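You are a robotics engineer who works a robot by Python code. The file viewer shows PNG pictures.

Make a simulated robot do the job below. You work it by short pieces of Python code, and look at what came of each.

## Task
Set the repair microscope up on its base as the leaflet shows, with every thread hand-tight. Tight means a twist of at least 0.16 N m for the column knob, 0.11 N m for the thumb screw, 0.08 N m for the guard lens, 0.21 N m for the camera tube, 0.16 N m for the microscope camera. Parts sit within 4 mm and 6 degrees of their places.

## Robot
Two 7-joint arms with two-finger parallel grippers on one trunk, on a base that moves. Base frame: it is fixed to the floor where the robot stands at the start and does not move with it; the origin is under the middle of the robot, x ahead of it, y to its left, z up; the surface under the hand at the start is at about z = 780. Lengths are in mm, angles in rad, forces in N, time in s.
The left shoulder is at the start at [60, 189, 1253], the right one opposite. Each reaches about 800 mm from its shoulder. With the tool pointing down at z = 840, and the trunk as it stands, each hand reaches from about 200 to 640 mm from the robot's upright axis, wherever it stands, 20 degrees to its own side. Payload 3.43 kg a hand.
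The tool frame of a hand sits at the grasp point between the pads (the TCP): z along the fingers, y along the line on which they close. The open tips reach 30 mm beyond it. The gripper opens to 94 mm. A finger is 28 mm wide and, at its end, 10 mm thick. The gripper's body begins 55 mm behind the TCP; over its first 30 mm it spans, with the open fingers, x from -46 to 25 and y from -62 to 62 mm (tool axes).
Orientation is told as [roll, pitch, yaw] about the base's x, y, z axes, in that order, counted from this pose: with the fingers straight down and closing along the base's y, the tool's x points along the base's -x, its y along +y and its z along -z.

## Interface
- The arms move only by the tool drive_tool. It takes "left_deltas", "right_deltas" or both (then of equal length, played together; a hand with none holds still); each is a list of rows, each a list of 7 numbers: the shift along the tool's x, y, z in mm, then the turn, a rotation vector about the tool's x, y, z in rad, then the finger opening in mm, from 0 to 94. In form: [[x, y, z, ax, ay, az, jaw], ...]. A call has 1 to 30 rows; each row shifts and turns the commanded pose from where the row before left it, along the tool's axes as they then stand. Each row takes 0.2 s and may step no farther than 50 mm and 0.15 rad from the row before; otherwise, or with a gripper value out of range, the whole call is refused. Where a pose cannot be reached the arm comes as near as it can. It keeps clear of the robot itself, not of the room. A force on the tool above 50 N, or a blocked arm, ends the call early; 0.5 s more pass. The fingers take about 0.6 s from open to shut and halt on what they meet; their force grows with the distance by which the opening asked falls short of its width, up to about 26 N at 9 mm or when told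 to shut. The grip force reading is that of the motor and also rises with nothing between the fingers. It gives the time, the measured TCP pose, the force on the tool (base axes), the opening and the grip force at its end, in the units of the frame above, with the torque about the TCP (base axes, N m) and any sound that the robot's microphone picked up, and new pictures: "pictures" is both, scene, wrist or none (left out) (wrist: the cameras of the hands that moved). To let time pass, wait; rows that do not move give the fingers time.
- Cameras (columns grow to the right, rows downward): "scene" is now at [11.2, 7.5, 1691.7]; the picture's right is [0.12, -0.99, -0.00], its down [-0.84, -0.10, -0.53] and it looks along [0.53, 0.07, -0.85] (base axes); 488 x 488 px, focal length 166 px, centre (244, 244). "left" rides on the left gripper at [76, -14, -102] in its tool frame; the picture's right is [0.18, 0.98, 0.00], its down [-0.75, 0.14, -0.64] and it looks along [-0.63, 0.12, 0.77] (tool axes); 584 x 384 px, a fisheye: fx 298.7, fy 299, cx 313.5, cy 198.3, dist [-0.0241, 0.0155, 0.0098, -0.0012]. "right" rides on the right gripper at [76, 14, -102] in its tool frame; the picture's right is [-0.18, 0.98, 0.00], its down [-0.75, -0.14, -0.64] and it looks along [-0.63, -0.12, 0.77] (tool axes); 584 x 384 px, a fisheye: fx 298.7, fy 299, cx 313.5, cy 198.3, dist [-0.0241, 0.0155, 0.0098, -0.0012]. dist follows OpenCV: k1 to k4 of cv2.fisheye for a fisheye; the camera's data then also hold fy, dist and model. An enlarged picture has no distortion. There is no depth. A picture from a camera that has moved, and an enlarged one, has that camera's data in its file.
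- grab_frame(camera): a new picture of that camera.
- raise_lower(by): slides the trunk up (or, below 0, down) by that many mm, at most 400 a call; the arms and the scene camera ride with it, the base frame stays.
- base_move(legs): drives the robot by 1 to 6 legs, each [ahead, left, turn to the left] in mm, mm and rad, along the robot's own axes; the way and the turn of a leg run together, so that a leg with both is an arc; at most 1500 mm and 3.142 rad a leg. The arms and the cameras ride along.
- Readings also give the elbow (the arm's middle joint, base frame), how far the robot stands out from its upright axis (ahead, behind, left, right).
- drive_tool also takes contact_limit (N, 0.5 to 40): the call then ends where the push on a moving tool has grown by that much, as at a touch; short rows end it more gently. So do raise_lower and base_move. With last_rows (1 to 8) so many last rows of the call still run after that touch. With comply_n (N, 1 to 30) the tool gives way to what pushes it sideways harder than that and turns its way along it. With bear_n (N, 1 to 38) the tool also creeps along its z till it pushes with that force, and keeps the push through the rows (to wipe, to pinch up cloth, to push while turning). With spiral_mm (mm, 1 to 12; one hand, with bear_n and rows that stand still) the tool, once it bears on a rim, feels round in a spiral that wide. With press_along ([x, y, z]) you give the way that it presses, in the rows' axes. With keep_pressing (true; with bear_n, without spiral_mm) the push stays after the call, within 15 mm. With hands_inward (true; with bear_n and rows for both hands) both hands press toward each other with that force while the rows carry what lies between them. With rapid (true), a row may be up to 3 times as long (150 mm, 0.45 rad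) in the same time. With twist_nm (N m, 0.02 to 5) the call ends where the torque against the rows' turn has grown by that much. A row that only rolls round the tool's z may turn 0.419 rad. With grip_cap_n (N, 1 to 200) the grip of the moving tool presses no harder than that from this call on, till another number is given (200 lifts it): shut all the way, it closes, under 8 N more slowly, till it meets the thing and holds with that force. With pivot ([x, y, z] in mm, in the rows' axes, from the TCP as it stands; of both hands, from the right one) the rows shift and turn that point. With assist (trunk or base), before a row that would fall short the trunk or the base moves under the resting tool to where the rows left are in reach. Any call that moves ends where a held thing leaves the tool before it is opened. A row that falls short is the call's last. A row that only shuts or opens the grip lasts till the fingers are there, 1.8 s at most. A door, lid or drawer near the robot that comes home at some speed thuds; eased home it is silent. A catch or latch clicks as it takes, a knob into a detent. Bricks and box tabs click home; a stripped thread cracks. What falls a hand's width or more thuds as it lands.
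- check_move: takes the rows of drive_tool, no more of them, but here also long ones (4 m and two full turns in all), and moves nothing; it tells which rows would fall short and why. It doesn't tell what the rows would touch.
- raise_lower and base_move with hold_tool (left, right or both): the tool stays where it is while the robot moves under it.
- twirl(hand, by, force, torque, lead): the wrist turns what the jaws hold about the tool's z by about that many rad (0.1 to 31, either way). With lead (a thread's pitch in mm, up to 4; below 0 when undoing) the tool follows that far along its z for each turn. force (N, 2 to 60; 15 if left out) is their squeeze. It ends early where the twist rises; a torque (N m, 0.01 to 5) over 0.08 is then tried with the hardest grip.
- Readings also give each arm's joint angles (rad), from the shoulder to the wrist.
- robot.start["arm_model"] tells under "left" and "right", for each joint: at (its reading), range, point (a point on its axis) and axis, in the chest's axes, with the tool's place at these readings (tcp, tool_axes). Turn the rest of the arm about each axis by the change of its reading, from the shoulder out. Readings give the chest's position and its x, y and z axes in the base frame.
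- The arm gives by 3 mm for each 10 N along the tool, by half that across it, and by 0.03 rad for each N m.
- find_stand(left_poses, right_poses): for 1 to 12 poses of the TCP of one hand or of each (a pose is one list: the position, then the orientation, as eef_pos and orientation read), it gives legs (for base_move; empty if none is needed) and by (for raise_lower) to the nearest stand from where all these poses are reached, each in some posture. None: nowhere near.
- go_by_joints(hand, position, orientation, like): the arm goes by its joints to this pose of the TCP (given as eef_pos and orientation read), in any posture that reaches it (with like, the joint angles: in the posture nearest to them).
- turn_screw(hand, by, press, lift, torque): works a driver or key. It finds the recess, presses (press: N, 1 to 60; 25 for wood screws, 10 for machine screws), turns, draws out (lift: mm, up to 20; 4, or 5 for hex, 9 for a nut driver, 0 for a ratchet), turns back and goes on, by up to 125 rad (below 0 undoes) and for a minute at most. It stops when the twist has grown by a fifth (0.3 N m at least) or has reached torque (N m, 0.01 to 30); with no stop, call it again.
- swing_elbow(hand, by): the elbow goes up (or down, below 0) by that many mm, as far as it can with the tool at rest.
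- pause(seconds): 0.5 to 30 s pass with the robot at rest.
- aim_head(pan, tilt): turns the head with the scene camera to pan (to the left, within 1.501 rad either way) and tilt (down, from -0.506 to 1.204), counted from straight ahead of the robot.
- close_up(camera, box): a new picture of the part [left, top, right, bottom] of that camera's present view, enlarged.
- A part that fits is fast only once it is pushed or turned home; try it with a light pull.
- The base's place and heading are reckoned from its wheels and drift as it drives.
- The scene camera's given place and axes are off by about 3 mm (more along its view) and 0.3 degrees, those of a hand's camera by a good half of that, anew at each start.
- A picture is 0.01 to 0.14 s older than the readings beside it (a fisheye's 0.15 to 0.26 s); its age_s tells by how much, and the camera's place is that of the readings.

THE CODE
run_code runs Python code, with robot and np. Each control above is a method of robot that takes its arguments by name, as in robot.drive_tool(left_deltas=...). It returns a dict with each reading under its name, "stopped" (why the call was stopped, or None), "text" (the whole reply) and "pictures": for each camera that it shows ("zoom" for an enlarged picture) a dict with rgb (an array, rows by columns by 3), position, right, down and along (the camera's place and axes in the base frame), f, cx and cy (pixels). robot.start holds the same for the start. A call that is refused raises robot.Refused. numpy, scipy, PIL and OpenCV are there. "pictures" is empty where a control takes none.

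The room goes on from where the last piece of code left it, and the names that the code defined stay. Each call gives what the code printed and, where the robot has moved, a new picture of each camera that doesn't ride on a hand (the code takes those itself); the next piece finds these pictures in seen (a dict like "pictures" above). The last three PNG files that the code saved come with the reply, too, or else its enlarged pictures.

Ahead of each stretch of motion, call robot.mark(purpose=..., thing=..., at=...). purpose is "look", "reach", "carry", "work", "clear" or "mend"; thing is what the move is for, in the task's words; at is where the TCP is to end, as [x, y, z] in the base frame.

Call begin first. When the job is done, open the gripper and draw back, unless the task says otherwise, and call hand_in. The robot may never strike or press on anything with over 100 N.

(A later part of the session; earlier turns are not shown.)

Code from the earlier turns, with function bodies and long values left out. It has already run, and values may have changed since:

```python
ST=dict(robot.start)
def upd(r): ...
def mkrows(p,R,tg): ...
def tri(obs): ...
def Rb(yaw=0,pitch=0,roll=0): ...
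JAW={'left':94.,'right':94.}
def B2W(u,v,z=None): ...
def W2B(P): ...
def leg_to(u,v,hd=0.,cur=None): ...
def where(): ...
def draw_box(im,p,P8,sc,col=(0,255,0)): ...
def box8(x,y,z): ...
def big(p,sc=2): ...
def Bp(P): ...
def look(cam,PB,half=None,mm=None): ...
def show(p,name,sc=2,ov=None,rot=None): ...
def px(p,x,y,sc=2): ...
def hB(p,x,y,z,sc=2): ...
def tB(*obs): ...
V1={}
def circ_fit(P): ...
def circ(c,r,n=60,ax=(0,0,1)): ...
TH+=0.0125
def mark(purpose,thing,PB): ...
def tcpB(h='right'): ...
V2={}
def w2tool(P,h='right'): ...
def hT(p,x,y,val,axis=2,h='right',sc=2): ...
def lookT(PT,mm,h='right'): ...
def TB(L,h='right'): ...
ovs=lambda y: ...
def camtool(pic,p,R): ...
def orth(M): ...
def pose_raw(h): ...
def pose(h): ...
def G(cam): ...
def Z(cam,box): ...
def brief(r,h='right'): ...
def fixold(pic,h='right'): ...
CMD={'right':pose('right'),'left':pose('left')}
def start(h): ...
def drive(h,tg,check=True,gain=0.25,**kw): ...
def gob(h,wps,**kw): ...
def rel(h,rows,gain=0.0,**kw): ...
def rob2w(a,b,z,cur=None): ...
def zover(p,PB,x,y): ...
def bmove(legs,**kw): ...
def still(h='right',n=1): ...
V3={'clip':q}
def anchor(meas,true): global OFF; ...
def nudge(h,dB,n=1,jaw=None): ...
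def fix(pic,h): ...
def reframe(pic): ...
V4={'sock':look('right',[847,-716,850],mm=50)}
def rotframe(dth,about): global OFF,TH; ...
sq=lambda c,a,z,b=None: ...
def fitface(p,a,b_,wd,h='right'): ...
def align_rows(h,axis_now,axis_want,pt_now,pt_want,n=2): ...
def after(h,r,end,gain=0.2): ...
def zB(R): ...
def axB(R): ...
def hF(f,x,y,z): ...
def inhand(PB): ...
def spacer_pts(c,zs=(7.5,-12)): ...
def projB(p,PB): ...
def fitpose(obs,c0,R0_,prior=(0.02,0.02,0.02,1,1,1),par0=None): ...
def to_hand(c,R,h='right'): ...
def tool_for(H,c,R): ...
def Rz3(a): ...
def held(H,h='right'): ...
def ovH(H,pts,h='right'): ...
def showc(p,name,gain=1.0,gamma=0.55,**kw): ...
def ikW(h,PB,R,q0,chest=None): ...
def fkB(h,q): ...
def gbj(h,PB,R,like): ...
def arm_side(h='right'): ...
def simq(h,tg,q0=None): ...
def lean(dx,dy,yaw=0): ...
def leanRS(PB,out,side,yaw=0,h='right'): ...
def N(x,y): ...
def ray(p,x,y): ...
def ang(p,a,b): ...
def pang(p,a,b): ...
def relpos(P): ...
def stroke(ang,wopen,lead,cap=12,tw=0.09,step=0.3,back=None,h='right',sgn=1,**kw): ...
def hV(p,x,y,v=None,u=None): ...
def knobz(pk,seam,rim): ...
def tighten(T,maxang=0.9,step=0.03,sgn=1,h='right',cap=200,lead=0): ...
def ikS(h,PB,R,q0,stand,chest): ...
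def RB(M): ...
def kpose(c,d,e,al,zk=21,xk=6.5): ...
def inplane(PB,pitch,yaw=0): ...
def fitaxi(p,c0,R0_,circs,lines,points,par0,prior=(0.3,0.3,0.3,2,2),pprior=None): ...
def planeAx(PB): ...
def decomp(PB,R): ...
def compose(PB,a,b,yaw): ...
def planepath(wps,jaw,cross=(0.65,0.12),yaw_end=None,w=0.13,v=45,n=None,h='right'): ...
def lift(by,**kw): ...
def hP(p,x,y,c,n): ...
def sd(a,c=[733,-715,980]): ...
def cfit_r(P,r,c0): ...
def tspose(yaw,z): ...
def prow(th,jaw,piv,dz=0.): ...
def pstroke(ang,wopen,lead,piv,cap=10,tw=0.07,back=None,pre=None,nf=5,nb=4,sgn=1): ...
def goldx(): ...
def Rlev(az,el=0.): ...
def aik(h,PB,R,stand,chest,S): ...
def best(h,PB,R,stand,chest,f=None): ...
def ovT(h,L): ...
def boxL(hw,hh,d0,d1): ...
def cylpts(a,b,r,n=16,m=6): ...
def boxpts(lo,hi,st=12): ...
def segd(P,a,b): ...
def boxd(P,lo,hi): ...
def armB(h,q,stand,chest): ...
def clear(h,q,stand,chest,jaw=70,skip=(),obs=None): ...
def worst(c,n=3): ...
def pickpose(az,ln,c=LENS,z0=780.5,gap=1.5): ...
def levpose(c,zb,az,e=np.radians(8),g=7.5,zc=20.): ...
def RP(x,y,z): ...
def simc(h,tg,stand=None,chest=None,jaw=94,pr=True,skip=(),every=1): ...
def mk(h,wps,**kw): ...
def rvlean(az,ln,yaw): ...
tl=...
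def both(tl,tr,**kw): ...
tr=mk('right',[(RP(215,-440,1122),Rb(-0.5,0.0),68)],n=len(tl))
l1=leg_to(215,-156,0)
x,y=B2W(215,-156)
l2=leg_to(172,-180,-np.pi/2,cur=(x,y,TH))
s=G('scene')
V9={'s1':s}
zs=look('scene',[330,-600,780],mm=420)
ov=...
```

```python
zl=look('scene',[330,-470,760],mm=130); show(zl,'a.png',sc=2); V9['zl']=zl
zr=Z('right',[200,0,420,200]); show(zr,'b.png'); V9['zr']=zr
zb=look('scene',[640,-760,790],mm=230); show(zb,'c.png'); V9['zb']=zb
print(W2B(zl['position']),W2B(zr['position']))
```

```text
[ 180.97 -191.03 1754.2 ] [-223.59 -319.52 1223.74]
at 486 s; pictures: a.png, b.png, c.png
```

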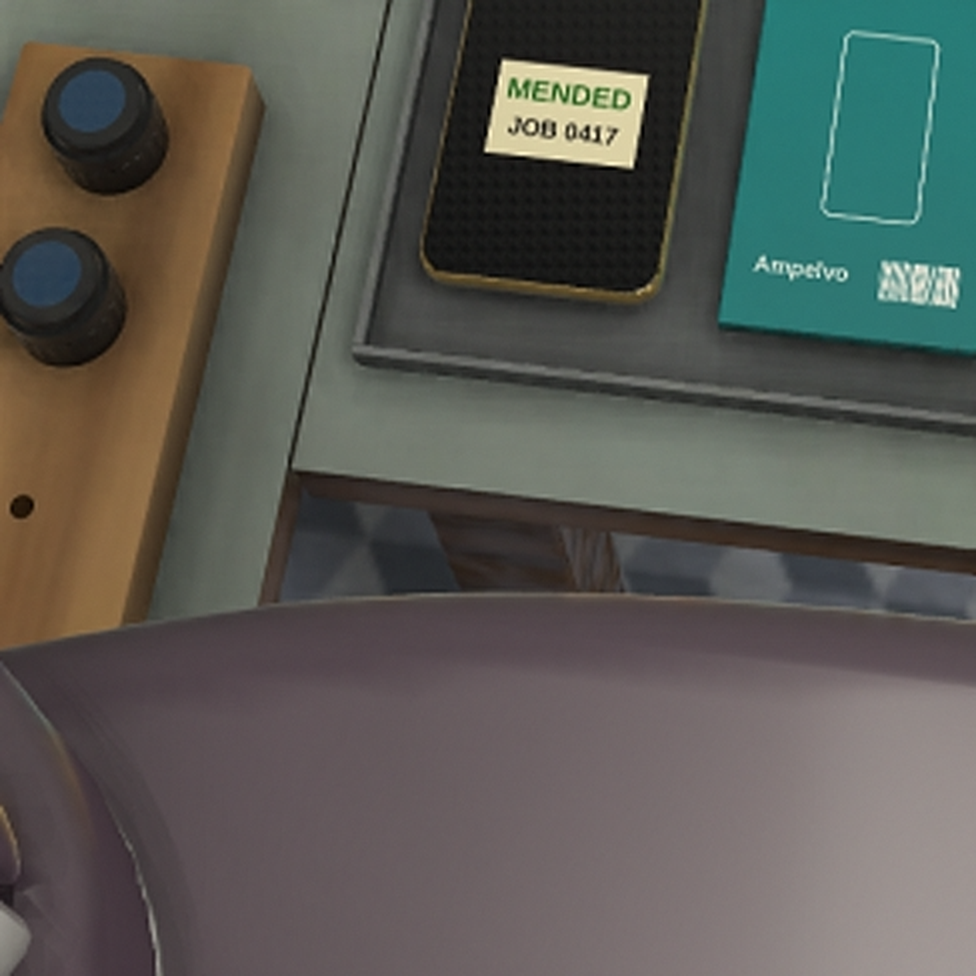

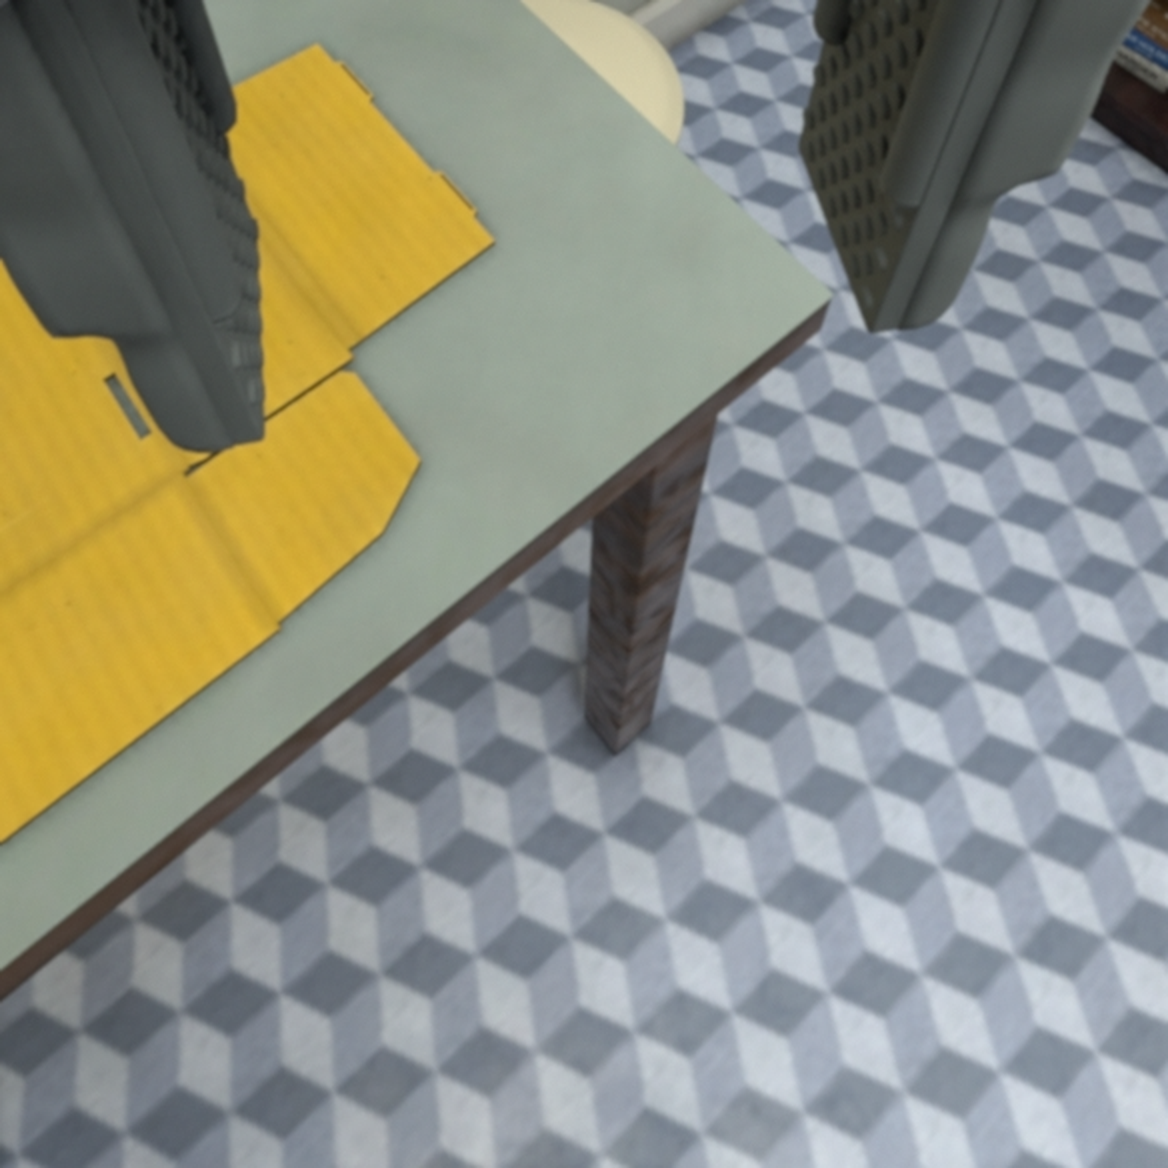

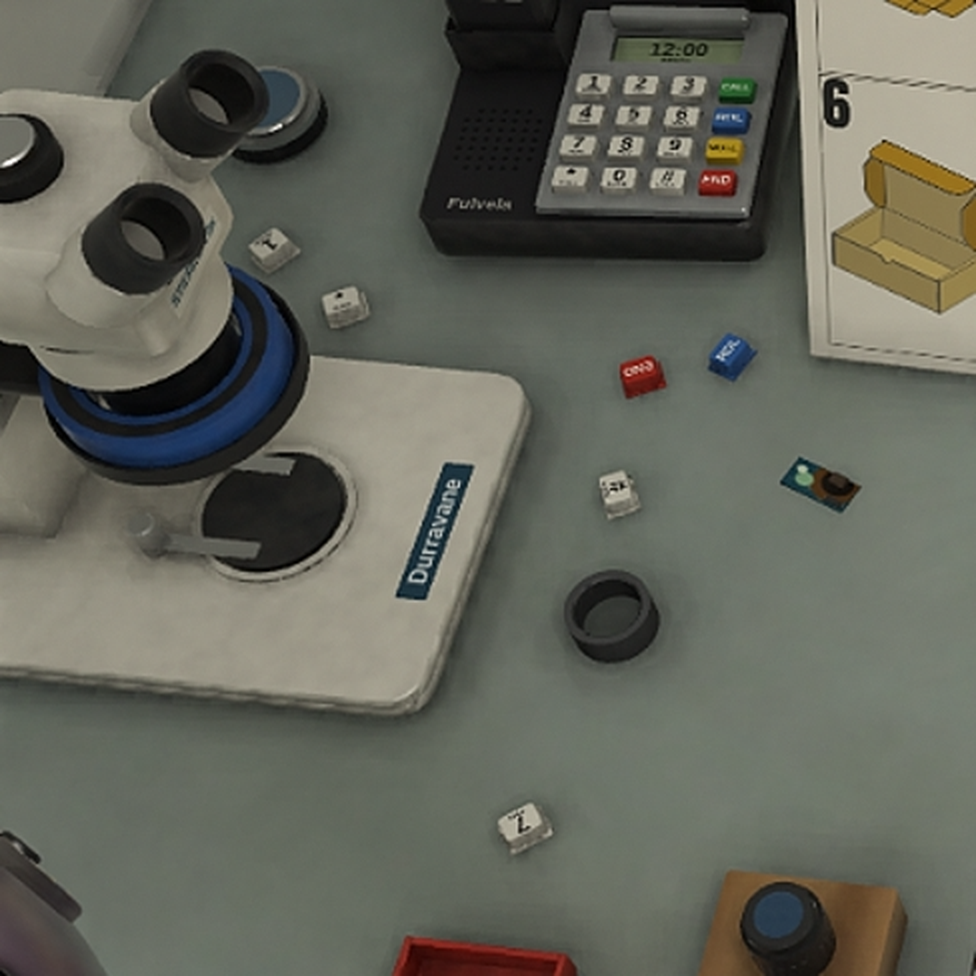

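```python
print('far leg',hB(zr,615,752,0),hB(zr,585,718,0),hB(zr,651,718,0),'corner',hB(zr,830,297,780.5),hB(zr,0,968,780.5))
print('inner corner',hB(zl,294,468,780.5),hB(zl,970,547,780.5))
for vv in (-490,-500,-510):
    print(vv,[np.round(hV(zl,x,y,v=vv)) for x,y in [(431,514),(458,590),(558,528),(580,592)]])
print([np.round(hV(zl,x,y,u=305)) for x,y in [(558,528),(608,535),(628,592)]])
print('eyepieces',hB(zl,53,273,845),hB(zl,94,101,845),'cup',hB(zb,610,608,799),'plate',hB(zb,274,510,802))
print(robot.start.get('stands out'))
```

```text
far leg [-413.2  -471.42    0.  ] [-411.23 -508.57    0.  ] [-455.31 -470.42    0.  ] corner [-465.63 -437.89  780.5 ] [-121.61 -449.08  780.5 ]
inner corner [ 386.72 -467.2   780.5 ] [ 189.71 -462.09  780.5 ]
-490 [array([ 365., -490.,  662.]), array([ 367., -490.,  570.]), array([ 324., -490.,  659.]), array([ 323., -490.,  582.])]
-500 [array([ 371., -500.,  626.]), array([ 373., -500.,  531.]), array([ 329., -500.,  623.]), array([ 328., -500.,  543.])]
-510 [array([ 377., -510.,  589.]), array([ 379., -510.,  491.]), array([ 333., -510.,  586.]), array([ 333., -510.,  504.])]
[array([ 305., -451.,  803.]), array([ 305., -484.,  680.]), array([ 305., -487.,  599.])]
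eyepieces [ 450.41 -496.99  845.  ] [ 450.24 -548.57  845.  ] cup [ 567.94 -699.51  799.  ] plate [ 727.12 -733.35  802.  ]
[487.0, 230.0, 296.0, 476.0]
at 486 s; pictures: none, as the robot has not moved
```

```python
SS=(88,-528,-np.pi/2); out=[]
for chest in (1200,1150,1100,1050):
  for az in (-60,-45,-33,-20):
    for ln in (20,25,30,35,40,45):
      P,R=pickpose(np.radians(az),np.radians(ln)); res=[]
      for S in np.arange(1.6,3.0,0.05):
        for q,m,j in aik('left',P,R,SS,chest,S):
            if m>0.03 and abs(q[4])<1.7: 
                c_=clear('left',q,SS,chest); c_.pop('table'); res.append((worst(c_,1)[0][1],round(S,2),np.round(q[1:6],2),worst(c_,3)))
      if res: 
        b=max(res,key=lambda x:x[0]); out.append((b[0],chest,az,ln,res[0][1],res[-1][1],res[0][0],b[1:]))
for o in sorted(out,key=lambda o:-o[0])[:25]: print(o)
```

```text
(21, 1150, -33, 25, np.float64(2.0), np.float64(2.15), 16, (np.float64(2.1), array([1.5 , 0.19, 0.4 , 0.  , 0.61]), [('phone', 21, 'hous2'), ('tubes', 21, 'elb'), ('head', 45, 'fore')]))
(21, 1100, -33, 25, np.float64(1.95), np.float64(2.15), 14, (np.float64(2.1), array([1.3 , 0.27, 0.52, 0.  , 0.61]), [('phone', 21, 'hous2'), ('tubes', 21, 'elb'), ('head', 45, 'fore')]))
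(21, 1100, -20, 20, np.float64(1.9), np.float64(1.95), 20, (np.float64(1.95), array([ 1.6 , -0.12,  0.47, -0.11,  0.86]), [('phone', 21, 'wrist'), ('tubes', 22, 'elb'), ('wall', 50, 'hous')]))
(21, 1050, -33, 25, np.float64(1.9), np.float64(2.1), 12, (np.float64(2.1), array([1.22, 0.12, 0.76, 0.  , 0.61]), [('phone', 21, 'hous2'), ('tubes', 21, 'elb'), ('head', 44, 'fore')]))
(21, 1050, -20, 20, np.float64(1.9), np.float64(1.95), 20, (np.float64(1.95), array([ 1.44, -0.11,  0.62, -0.11,  0.86]), [('phone', 21, 'wrist'), ('tubes', 22, 'elb'), ('wall', 50, 'hous')]))
(17, 1050, -33, 30, np.float64(1.95), np.float64(2.2), 15, (np.float64(2.15), array([1.04, 0.43, 0.67, 0.  , 0.47]), [('phone', 17, 'hous2'), ('tubes', 18, 'fore'), ('head', 41, 'fore')]))
(16, 1200, -33, 30, np.float64(2.1), np.float64(2.25), 16, (np.float64(2.1), array([1.64, 0.31, 0.15, 0.  , 0.52]), [('phone', 16, 'hous2'), ('tubes', 17, 'fore'), ('head', 40, 'fore')]))
(16, 1150, -33, 30, np.float64(2.05), np.float64(2.3), 15, (np.float64(2.1), array([1.35, 0.56, 0.19, 0.  , 0.52]), [('phone', 16, 'hous2'), ('tubes', 16, 'fore'), ('head', 40, 'fore')]))
(16, 1100, -33, 30, np.float64(2.0), np.float64(2.25), 15, (np.float64(2.1), array([1.15, 0.63, 0.32, 0.  , 0.52]), [('tubes', 16, 'fore'), ('phone', 16, 'hous2'), ('head', 40, 'fore')]))
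(14, 1200, -33, 35, np.float64(2.15), np.float64(2.4), 14, (np.float64(2.15), array([1.52, 0.56, 0.07, 0.01, 0.38]), [('phone', 14, 'cam'), ('tubes', 15, 'fore'), ('head', 38, 'fore')]))
(14, 1150, -33, 35, np.float64(2.15), np.float64(2.4), 14, (np.float64(2.15), array([1.26, 0.75, 0.14, 0.01, 0.38]), [('phone', 14, 'cam'), ('tubes', 15, 'fore'), ('head', 38, 'fore')]))
(14, 1150, -20, 25, np.float64(1.95), np.float64(2.15), 14, (np.float64(1.95), array([ 1.59,  0.27,  0.09, -0.16,  0.77]), [('phone', 14, 'wrist'), ('tubes', 26, 'elb'), ('wall', 54, 't1')]))
(14, 1100, -33, 35, np.float64(2.1), np.float64(2.35), 14, (np.float64(2.1), array([1.07, 0.87, 0.17, 0.01, 0.43]), [('phone', 14, 'cam'), ('tubes', 15, 'fore'), ('head', 38, 'fore')]))
(14, 1100, -20, 25, np.float64(1.95), np.float64(2.15), 14, (np.float64(1.95), array([ 1.33,  0.47,  0.15, -0.16,  0.77]), [('phone', 14, 'wrist'), ('tubes', 26, 'elb'), ('wall', 54, 't1')]))
(14, 1050, -33, 35, np.float64(2.0), np.float64(2.3), 14, (np.float64(2.0), array([0.92, 0.98, 0.1 , 0.  , 0.53]), [('phone', 14, 'cam'), ('tubes', 16, 'fore'), ('head', 38, 'fore')]))
(14, 1050, -20, 25, np.float64(1.85), np.float64(2.1), 14, (np.float64(1.85), array([ 1.2 ,  0.59,  0.07, -0.14,  0.87]), [('phone', 14, 'wrist'), ('tubes', 24, 'elb'), ('head', 53, 'fore')]))
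(13, 1150, -45, 25, np.float64(1.95), np.float64(2.15), 2, (np.float64(2.15), array([ 1.64, -0.15,  0.67,  0.19,  0.58]), [('tubes', 13, 'fore'), ('phone', 29, 'hous2'), ('head', 34, 'fore')]))
(13, 1100, -45, 25, np.float64(1.95), np.float64(2.15), 2, (np.float64(2.15), array([ 1.43, -0.05,  0.77,  0.19,  0.58]), [('tubes', 13, 'fore'), ('phone', 29, 'hous2'), ('head', 34, 'fore')]))
(12, 1100, -33, 20, np.float64(1.9), np.float64(1.95), 10, (np.float64(1.95), array([1.53, 0.02, 0.4 , 0.  , 0.84]), [('tubes', 12, 'elb'), ('phone', 26, 'hous2'), ('wall', 42, 'hous')]))
(12, 1050, -33, 20, np.float64(1.9), np.float64(1.95), 10, (np.float64(1.95), array([1.37, 0.02, 0.55, 0.  , 0.84]), [('tubes', 12, 'elb'), ('phone', 27, 'hous2'), ('wall', 42, 'hous')]))
(9, 1050, -45, 25, np.float64(1.85), np.float64(2.1), 0, (np.float64(2.1), array([1.28, 0.02, 0.81, 0.18, 0.62]), [('tubes', 9, 'fore'), ('phone', 29, 'hous2'), ('head', 31, 'fore')]))
(8, 1200, -45, 30, np.float64(2.05), np.float64(2.25), -1, (np.float64(2.25), array([ 1.76, -0.19,  0.68,  0.33,  0.4 ]), [('tubes', 8, 'fore'), ('head', 28, 'fore'), ('phone', 29, 'hous2')]))
(8, 1200, -20, 30, np.float64(2.05), np.float64(2.2), 8, (np.float64(2.05), array([ 1.71,  0.25,  0.09, -0.24,  0.6 ]), [('phone', 8, 'hous'), ('tubes', 34, 'fore'), ('wall', 55, 't1')]))
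(8, 1200, -20, 35, np.float64(2.15), np.float64(2.35), 8, (np.float64(2.15), array([ 1.55,  0.5 ,  0.11, -0.39,  0.43]), [('phone', 8, 'hous'), ('tubes', 37, 'fore'), ('wall', 56, 't1')]))
(8, 1150, -45, 30, np.float64(2.05), np.float64(2.25), -1, (np.float64(2.25), array([1.42, 0.18, 0.65, 0.33, 0.4 ]), [('tubes', 8, 'fore'), ('head', 28, 'fore'), ('phone', 29, 'hous2')]))
at 486 s; pictures: none, as the robot has not moved
```

```python
rotframe(np.radians(-1.7),(386.7,-467.2))
anchor(hB(zb,274,510,802),(734,-715))
print('inner corner',hB(zl,294,468,780.5),hB(zl,970,547,780.5),hB(zr,830,297,780.5),'cup',hB(zb,610,608,799),'eyep',hB(zl,53,273,845),hB(zl,94,101,845))
print('leg',[np.round(hV(zl,x,y,v=-492)) for x,y in [(431,514),(458,590),(558,528),(580,592)]], 'far',hB(zr,615,752,0))
where()
print('tubes',hB(zb,159,222,1052),hB(zb,222,88,1052))
q=ST['left_joint angles']; p_,R_,pts=fkB('left',q)
za=Z('scene',[0,160,200,360])
def ringsB(c,r,cam):
    d=c-W2B(cam['position']); d/=np.linalg.norm(d); e=np.cross(d,[0,0,1.]); e/=np.linalg.norm(e); f=np.cross(d,e); t=np.linspace(0,6.283,40)
    return c+r*(np.outer(np.cos(t),e)+np.outer(np.sin(t),f))
show(za,'a.png',ov=[ringsB(pts[1],62,za),ringsB(pts[2],62,za),ringsB(pts[3],58,za),ringsB(pts[4],50,za),ringsB(pts[5],50,za)])
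# old picture of the forearm from the side, if any
print(list(V1.keys()),list(V2.keys()),list(V3.keys()),list(V4.keys()))
show(robot.start['pictures']['scene'],'b.png')
```

```text
OFF [ 6.   23.83]
inner corner [ 385.86 -459.07  780.5 ] [ 188.79 -459.8   780.5 ] [-466.99 -455.06  780.5 ] cup [ 573.88 -685.9   799.  ] eyep [ 450.41 -486.96  845.  ] [ 451.77 -538.52  845.  ]
leg [array([ 371., -492.,  627.]), array([ 373., -492.,  532.]), array([ 328., -492.,  628.]), array([ 327., -492.,  550.])] far [-413.59 -487.01    0.  ]
robot at [ 161.47 -177.16] heading -90.06
tubes [ 668.46 -686.67 1052.  ] [ 669.   -748.73 1052.  ]
['base', 'head', 'sock', 'brk', 'plate', 'lens', 'full', 'wall'] ['plate', 'full', 'ring', 'ring2', 'ring3', 'ring4'] ['clip', 'knobs', 'eyep', 'cup', 'cliph'] ['sock', 'clips', 'brk', 'head', 'lens', 'col', 'head2']
at 486 s; pictures: a.png, b.png
```

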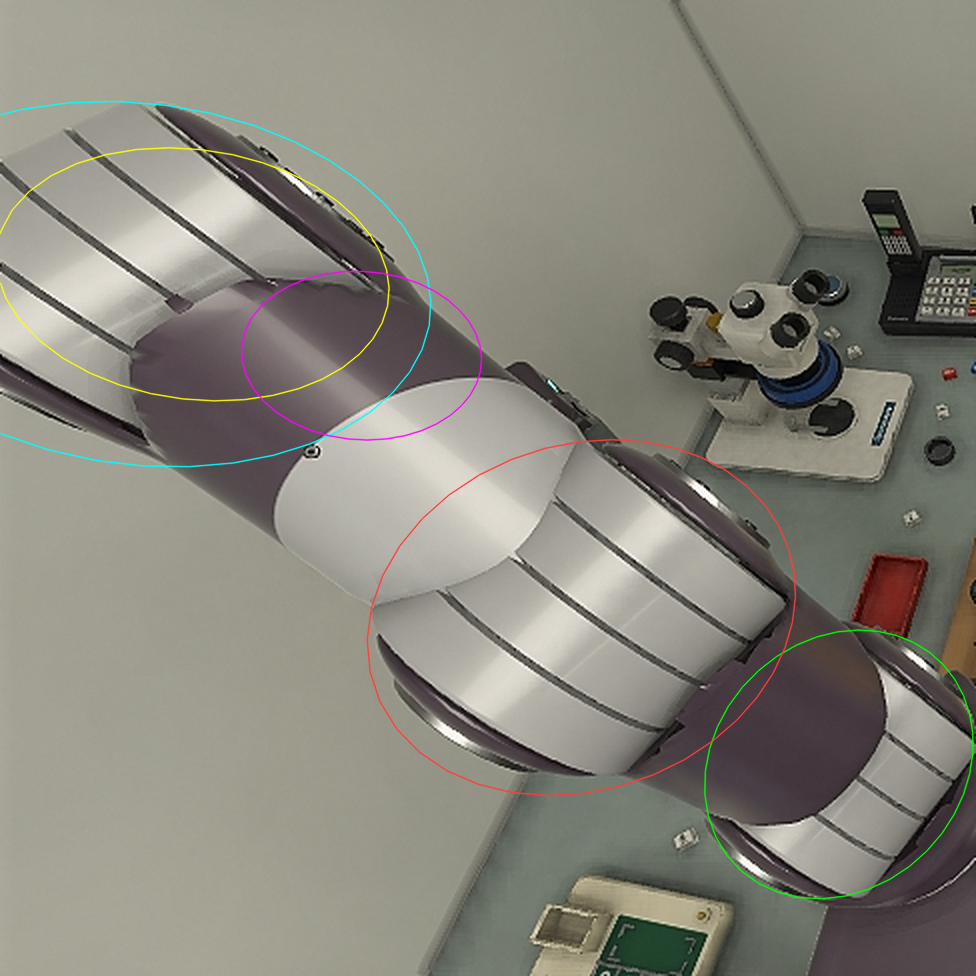

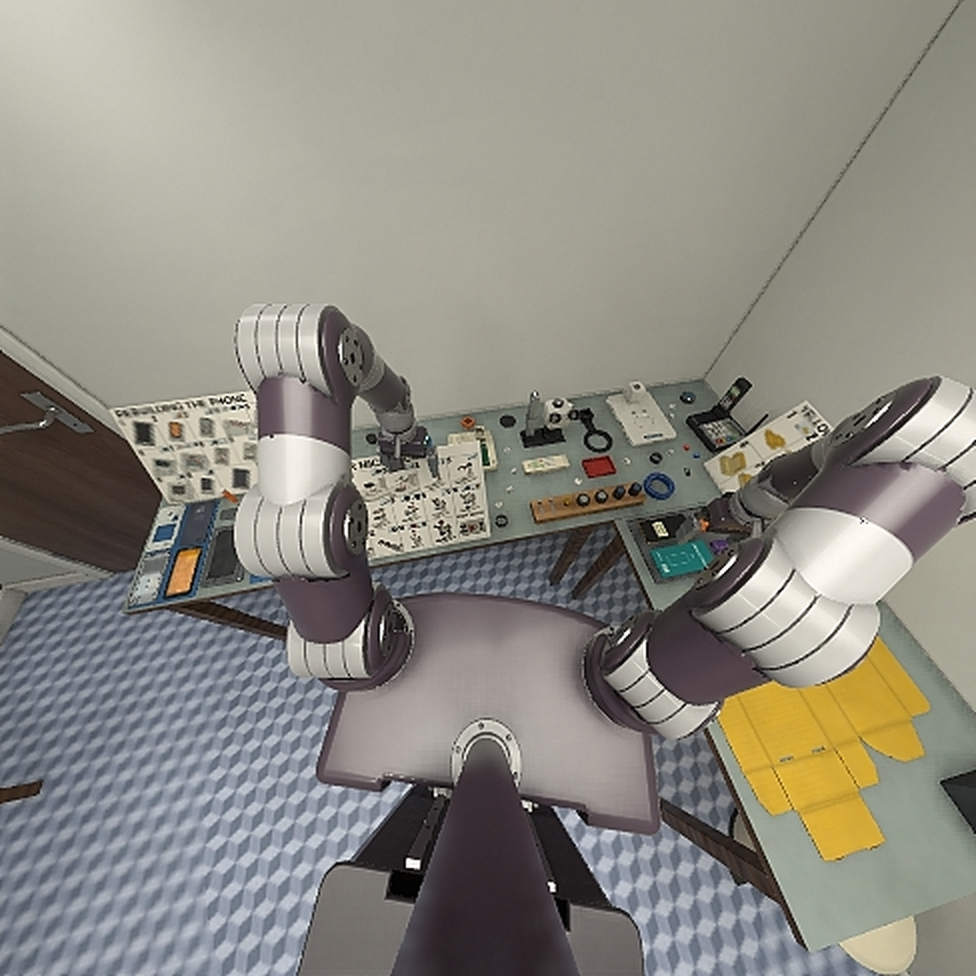

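```python
l1=leg_to(90,-215,-np.pi/2)
x,y=B2W(90,-215); l2=leg_to(90,-524,-np.pi/2,cur=(x,y,TH-np.pi/2))
print(l1,l2)
mark('reach','guard lens',[824,-941,815])
r=bmove([l1,l2])
ov=[[[389,-200,780.5],[389,-461,780.5],[-100,-461,780.5]],[[643,-632,798],[643,-798,798],[885,-798,798],[885,-632,798],[643,-632,798]],circ([824,-941,797],21.5),circ([740,-714.7,1047],12.7),circ([848,-715,1020.3],18)]
l=G('left'); show(l,'a.png',ov=ov); V9['l1']=l
zs=look('scene',[700,-800,900],mm=330); show(zs,'b.png',ov=ov); V9['zs2']=zs
zl=look('left',[824,-941,790],mm=120); show(zl,'c.png',ov=ov); V9['lensA']=zl
```

```text
[37.87900574216322, -71.45531500195179, 0.0010394963908262334] [309.00000000000006, 3.844065472228772e-14, 0.0]
t 489.6 stopped None robot at [  89.75 -524.63] heading -89.89
at 490 s; pictures: scene, a.png, b.png, c.png
```

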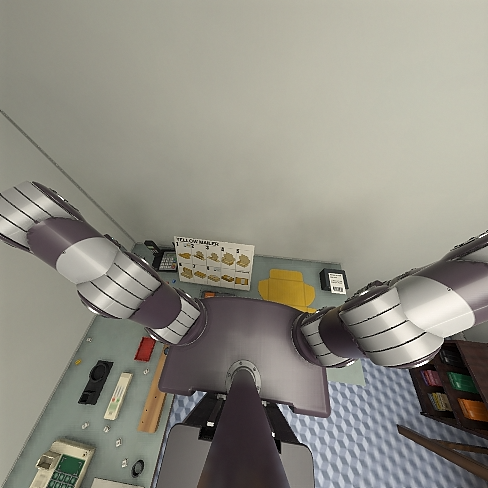

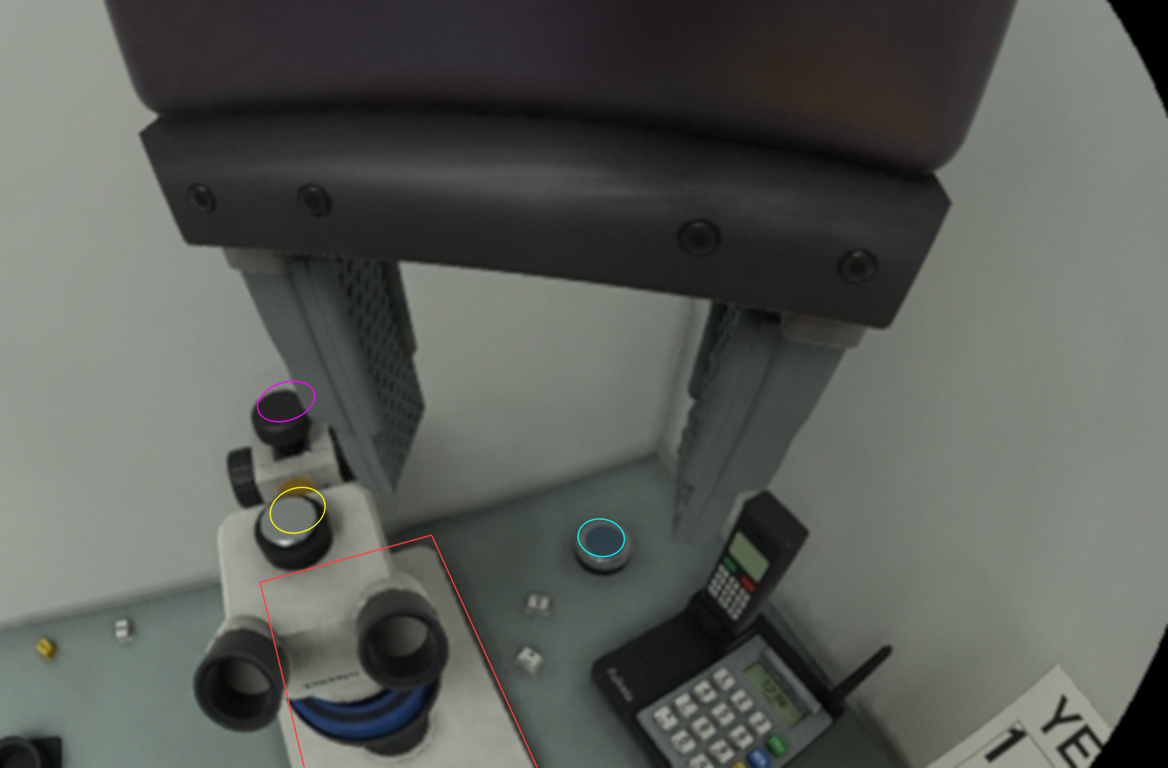

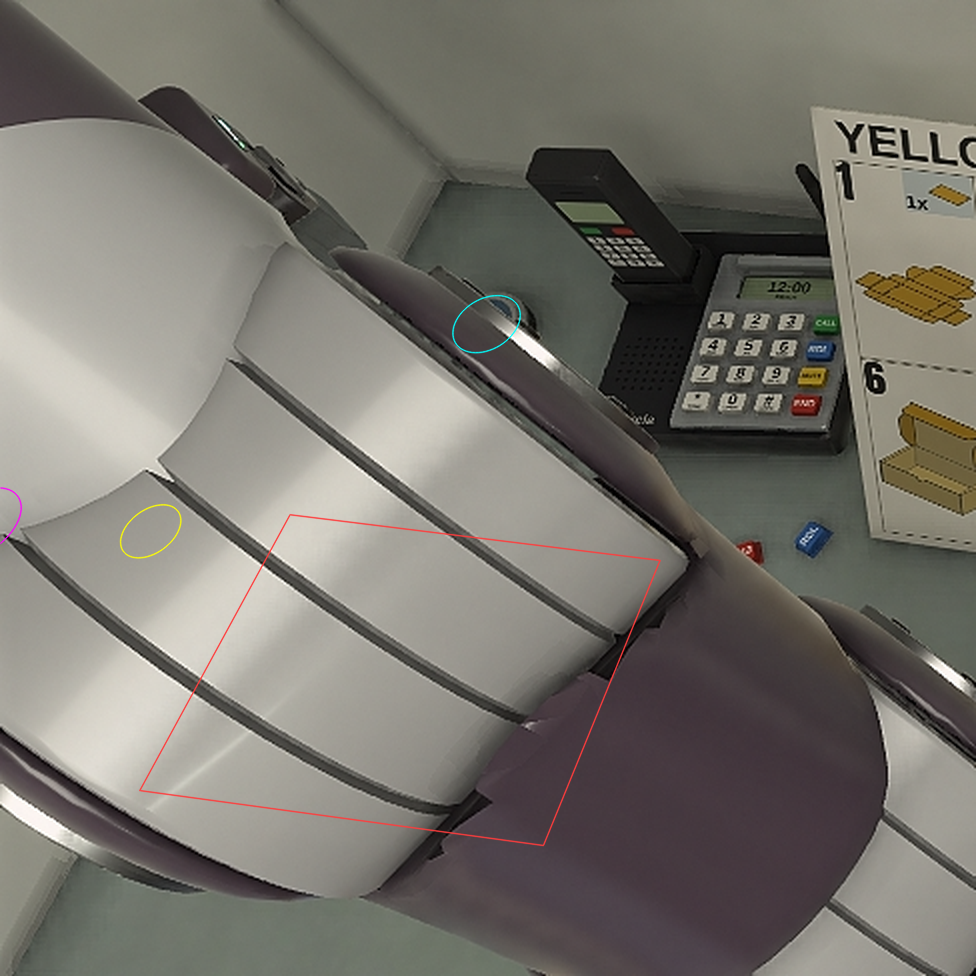

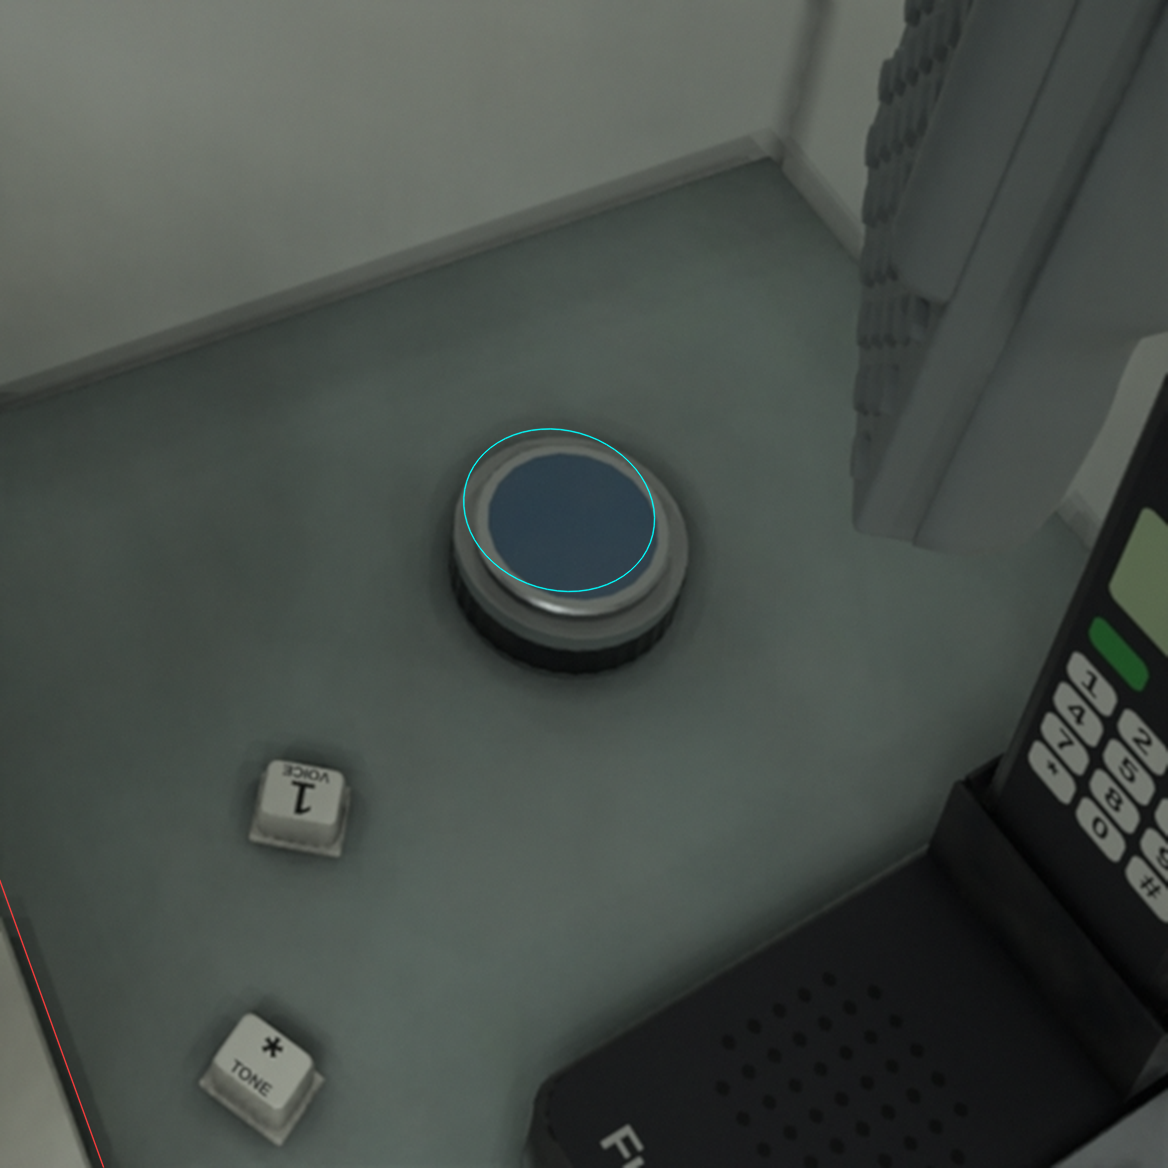

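```python
LENS=hB(zl,572,526,797)[:2]; print('lens',LENS)
print('tubes',hB(l,237,688,1052),hB(l,399,648,1052),'port',hB(l,293,514,1047),'knob',hB(l,280,409,1020.3))
print('handset',tB((l,752,497),(zs,530,172)),tB((l,790,548),(zs,612,172)) , hB(l,766,492,960),hB(l,808,533,960),hB(l,750,503,960),hB(l,789,548,960))
print('phone corner',hB(l,594,668,805),'wall',hB(zl,0,410,780.5),hB(zl,772,158,780.5))
```

```text
lens [ 818.62 -941.33]
tubes [ 661.63 -678.09 1052.  ] [ 660.61 -739.59 1052.  ] port [ 738.2  -712.38 1047.  ] knob [ 841.87 -710.73 1020.3 ]
handset (array([ 706.84, -961.23,  976.67]), [array([-0.2,  0.6]), array([0.3, 0.5])]) (array([ 673.19, -976.74,  956.06]), [array([-0.8,  1.7]), array([0.9, 1.8])]) [ 713.78 -985.75  960.  ] [ 673.06 -989.92  960.  ] [ 711.48 -969.42  960.  ] [ 670.48 -970.24  960.  ]
phone corner [ 707.67 -871.71  805.  ] wall [ 910.42 -837.55  780.5 ] [  908.75 -1056.8    780.5 ]
at 490 s; pictures: none, as the robot has not moved
```

```python
anchor([0,0],[5,-4]); LENS=hB(zl,572,526,797)[:2]; print(LENS); where()
x,y,hh=ST['robot x, y, heading']; b=W2B([x,y]); SS=(b[0],b[1],hh-TH)
for az,ln in [(-30,24),(-32,24),(-28,22),(-33,26),(-30,27)]:
    a=np.radians(az); P,R=pickpose(a,np.radians(ln),c=LENS-4*np.array([np.cos(a),np.sin(a)]))
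    for chest in (1150,1110):
        dz=1315.1-chest
        tg=mk('left',[(P+[0,0,dz],R,68)]); Q=simq('left',tg); q=Q[-1]
        c_=clear('left',q[:7],SS,chest,68); c_.pop('table')
        print(az,ln,chest,np.round(P),np.round(q,2),worst(c_,4))
```

```text
OFF [11.   19.83]
[ 823.62 -945.33]
robot at [  94.75 -528.63] heading -89.89
-30 24 1150 [ 821. -944.  815.] [ 0.97  1.48  0.13  0.55 -0.06  0.56  0.11  0.05] [('phone', 16, 'hous'), ('tubes', 32, 'elb'), ('wall', 54, 't1'), ('head', 56, 'fore')]
-30 24 1110 [ 821. -944.  815.] [ 0.97  1.33  0.18  0.65 -0.06  0.57  0.11  0.02] [('phone', 16, 'hous'), ('tubes', 32, 'elb'), ('wall', 54, 't1'), ('head', 56, 'fore')]
-32 24 1150 [ 821. -944.  815.] [ 0.98  1.48  0.13  0.55 -0.03  0.56  0.05  0.04] [('phone', 17, 'hous2'), ('tubes', 30, 'elb'), ('wall', 53, 't1'), ('head', 54, 'fore')]
-32 24 1110 [ 821. -944.  815.] [ 0.98  1.33  0.18  0.65 -0.03  0.57  0.05  0.02] [('phone', 17, 'hous2'), ('tubes', 30, 'elb'), ('wall', 53, 't1'), ('head', 54, 'fore')]
-28 22 1150 [ 822. -944.  815.] [ 0.97  1.56  0.06  0.47 -0.07  0.67  0.16  0.13] [('phone', 15, 'hous'), ('tubes', 29, 'elb'), ('wall', 53, 'hous'), ('head', 57, 'fore')]
-28 22 1110 [ 822. -944.  815.] [ 0.97  1.39  0.13  0.58 -0.07  0.66  0.16  0.03] [('phone', 15, 'hous'), ('tubes', 30, 'elb'), ('wall', 53, 'hous'), ('head', 57, 'fore')]
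-33 26 1150 [ 820. -943.  815.] [ 0.98  1.42  0.19  0.61 -0.01  0.47  0.02  0.02] [('phone', 14, 'hous2'), ('tubes', 31, 'fore'), ('head', 53, 'fore'), ('wall', 53, 't1')]
-33 26 1110 [ 820. -943.  815.] [ 0.98  1.28  0.22  0.7  -0.01  0.48  0.02  0.01] [('phone', 14, 'hous2'), ('tubes', 30, 'fore'), ('head', 52, 'fore'), ('wall', 53, 't1')]
-30 27 1150 [ 819. -943.  815.] [ 0.97  1.4   0.21  0.63 -0.08  0.44  0.14  0.02] [('phone', 13, 'hous2'), ('tubes', 34, 'fore'), ('wall', 54, 't1'), ('head', 56, 'fore')]
-30 27 1110 [ 819. -943.  815.] [ 0.97  1.26  0.24  0.72 -0.08  0.45  0.14  0.01] [('phone', 13, 'hous2'), ('tubes', 33, 'fore'), ('wall', 54, 't1'), ('head', 56, 'fore')]
at 490 s; pictures: none, as the robot has not moved
```

```python
aL,lnL=np.radians(-36),np.radians(23)
def lenspick(c): return pickpose(aL,lnL,c=np.array(c)-4*np.array([np.cos(aL),np.sin(aL)]))
P,RL=lenspick(LENS)
for h in ('left','right'): CMD[h]=pose(h)
tg=mk('left',[(P+[0,0,165+45],RL,68)]); Q=simc('left',tg,every=3)
for dz in (60,120,165):
    print(dz,worst(clear('left',Q[-1,:7],SS,1315-dz,68),3))
mark('reach','guard lens',P)
r=drive('left',tg); brief(r,'left')
l=G('left'); ov=[circ(np.r_[LENS,797],21.5),[[676,-973,960],[719,-973,960],[719,-994,960],[676,-994,960],[676,-973,960]]]
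show(l,'a.png',ov=ov); V9['l2']=l
zs=look('scene',[740,-880,950],mm=260); show(zs,'b.png',ov=ov)
```

```text
0 [ 668. -801. 1151.] [ 1.07  0.35  0.52  1.6   0.06  0.47 -0.17] [0.] [('tubes', 59, 't1'), ('head', 87, 't1')]
3 [ 743. -871. 1089.] [ 1.03  0.75  0.44  1.21  0.05  0.44 -0.12] [0.] [('head', 85, 't1'), ('tubes', 100, 't1')]
6 [ 813. -935. 1032.] [ 0.99  1.25  0.22  0.72  0.03  0.57 -0.08] [0.1] [('wall', 58, 'hous'), ('phone', 73, 't2')]
7 [ 821. -944. 1025.] [ 0.99  1.34  0.16  0.63  0.03  0.61 -0.07] [0.] [('wall', 49, 'hous'), ('wallR', 75, 'hous')]
60 [('wall', 49, 'hous'), ('phone', 51, 'hous2'), ('wallR', 75, 'hous')]
120 [('phone', 20, 'hous2'), ('wall', 49, 'hous'), ('wallR', 75, 'hous')]
165 [('phone', 18, 'hous2'), ('table', 47, 't2'), ('wall', 49, 'hous')]
t=491.6 left B=[ 822.33 -943.64 1024.1 ] eul=[ -0.23 -22.63 -35.97] F=[ 0.57 -0.2  -0.2 ] T=[ 0.02 -0.01 -0.04] w=67.5 g=0.1 q=[ 1.    1.34  0.15  0.63  0.04  0.62 -0.09] chest=1314.0 stopped=None
    stops so far : 1
at 492 s; pictures: scene, a.png, b.png
```

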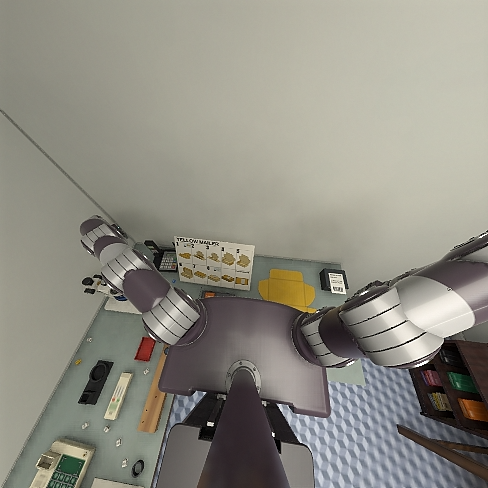

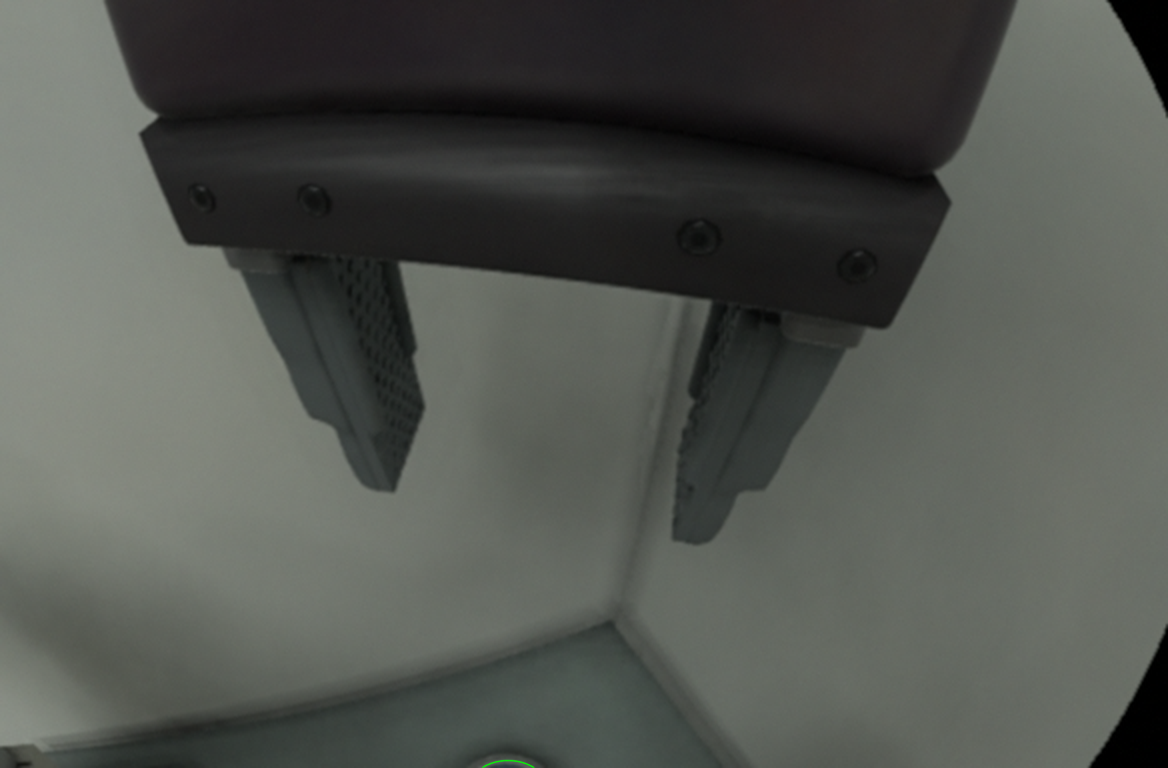

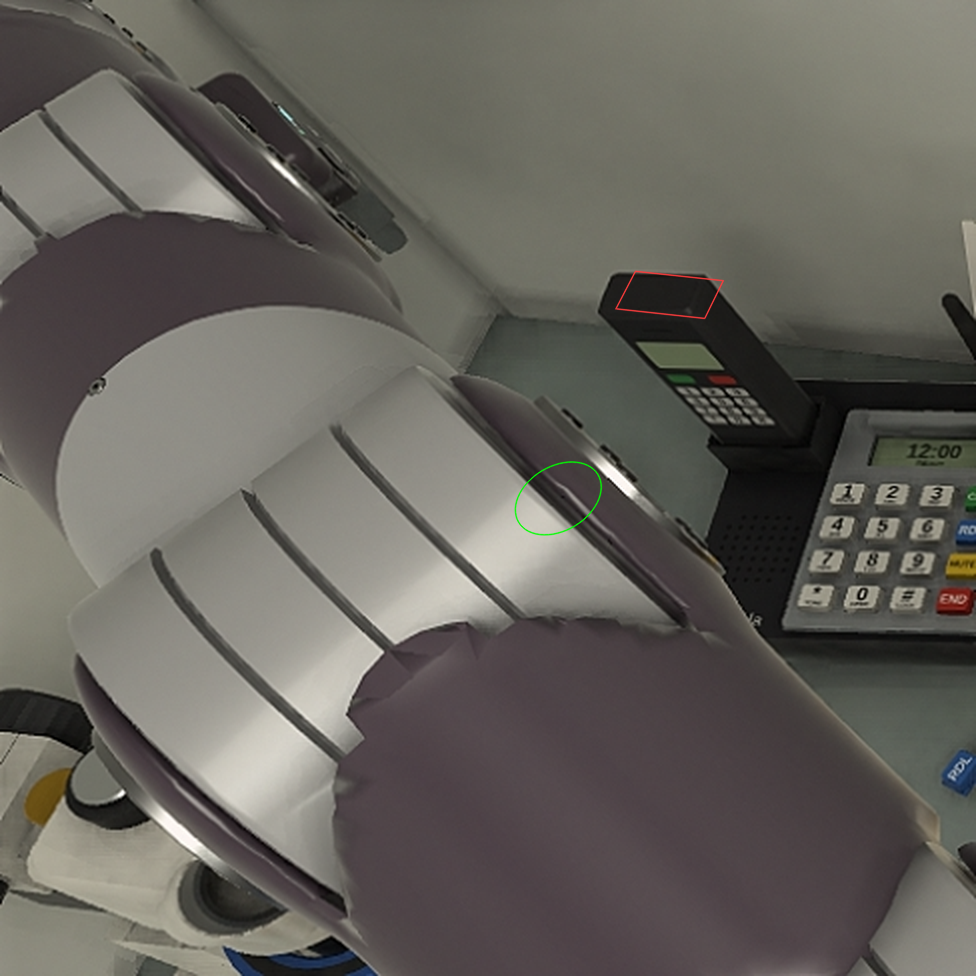

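```python
r=upd(robot.raise_lower(by=-165,contact_limit=6))
for h in ('left','right'): CMD[h]=pose(h)
brief(r,'left')
zl=look('left',np.r_[LENS,790],mm=60); V9['lensB']=zl
show(zl,'a.png',ov=[circ(np.r_[LENS,797],21.5),circ(np.r_[LENS,780.5],26)])
zs=look('scene',[740,-880,900],mm=220); show(zs,'b.png')
show(G('left'),'c.png')
```

```text
t=502.5 left B=[ 820.46 -943.83  860.7 ] eul=[ -0.17 -23.09 -35.97] F=[-0.1  -0.28  0.5 ] T=[ 0.01 -0.    0.01] w=67.5 g=0.0 q=[ 1.    1.33  0.17  0.64  0.04  0.6  -0.09] chest=1152.1 stopped=None
    stops so far : 1
at 502 s; pictures: scene, a.png, b.png, c.png
```

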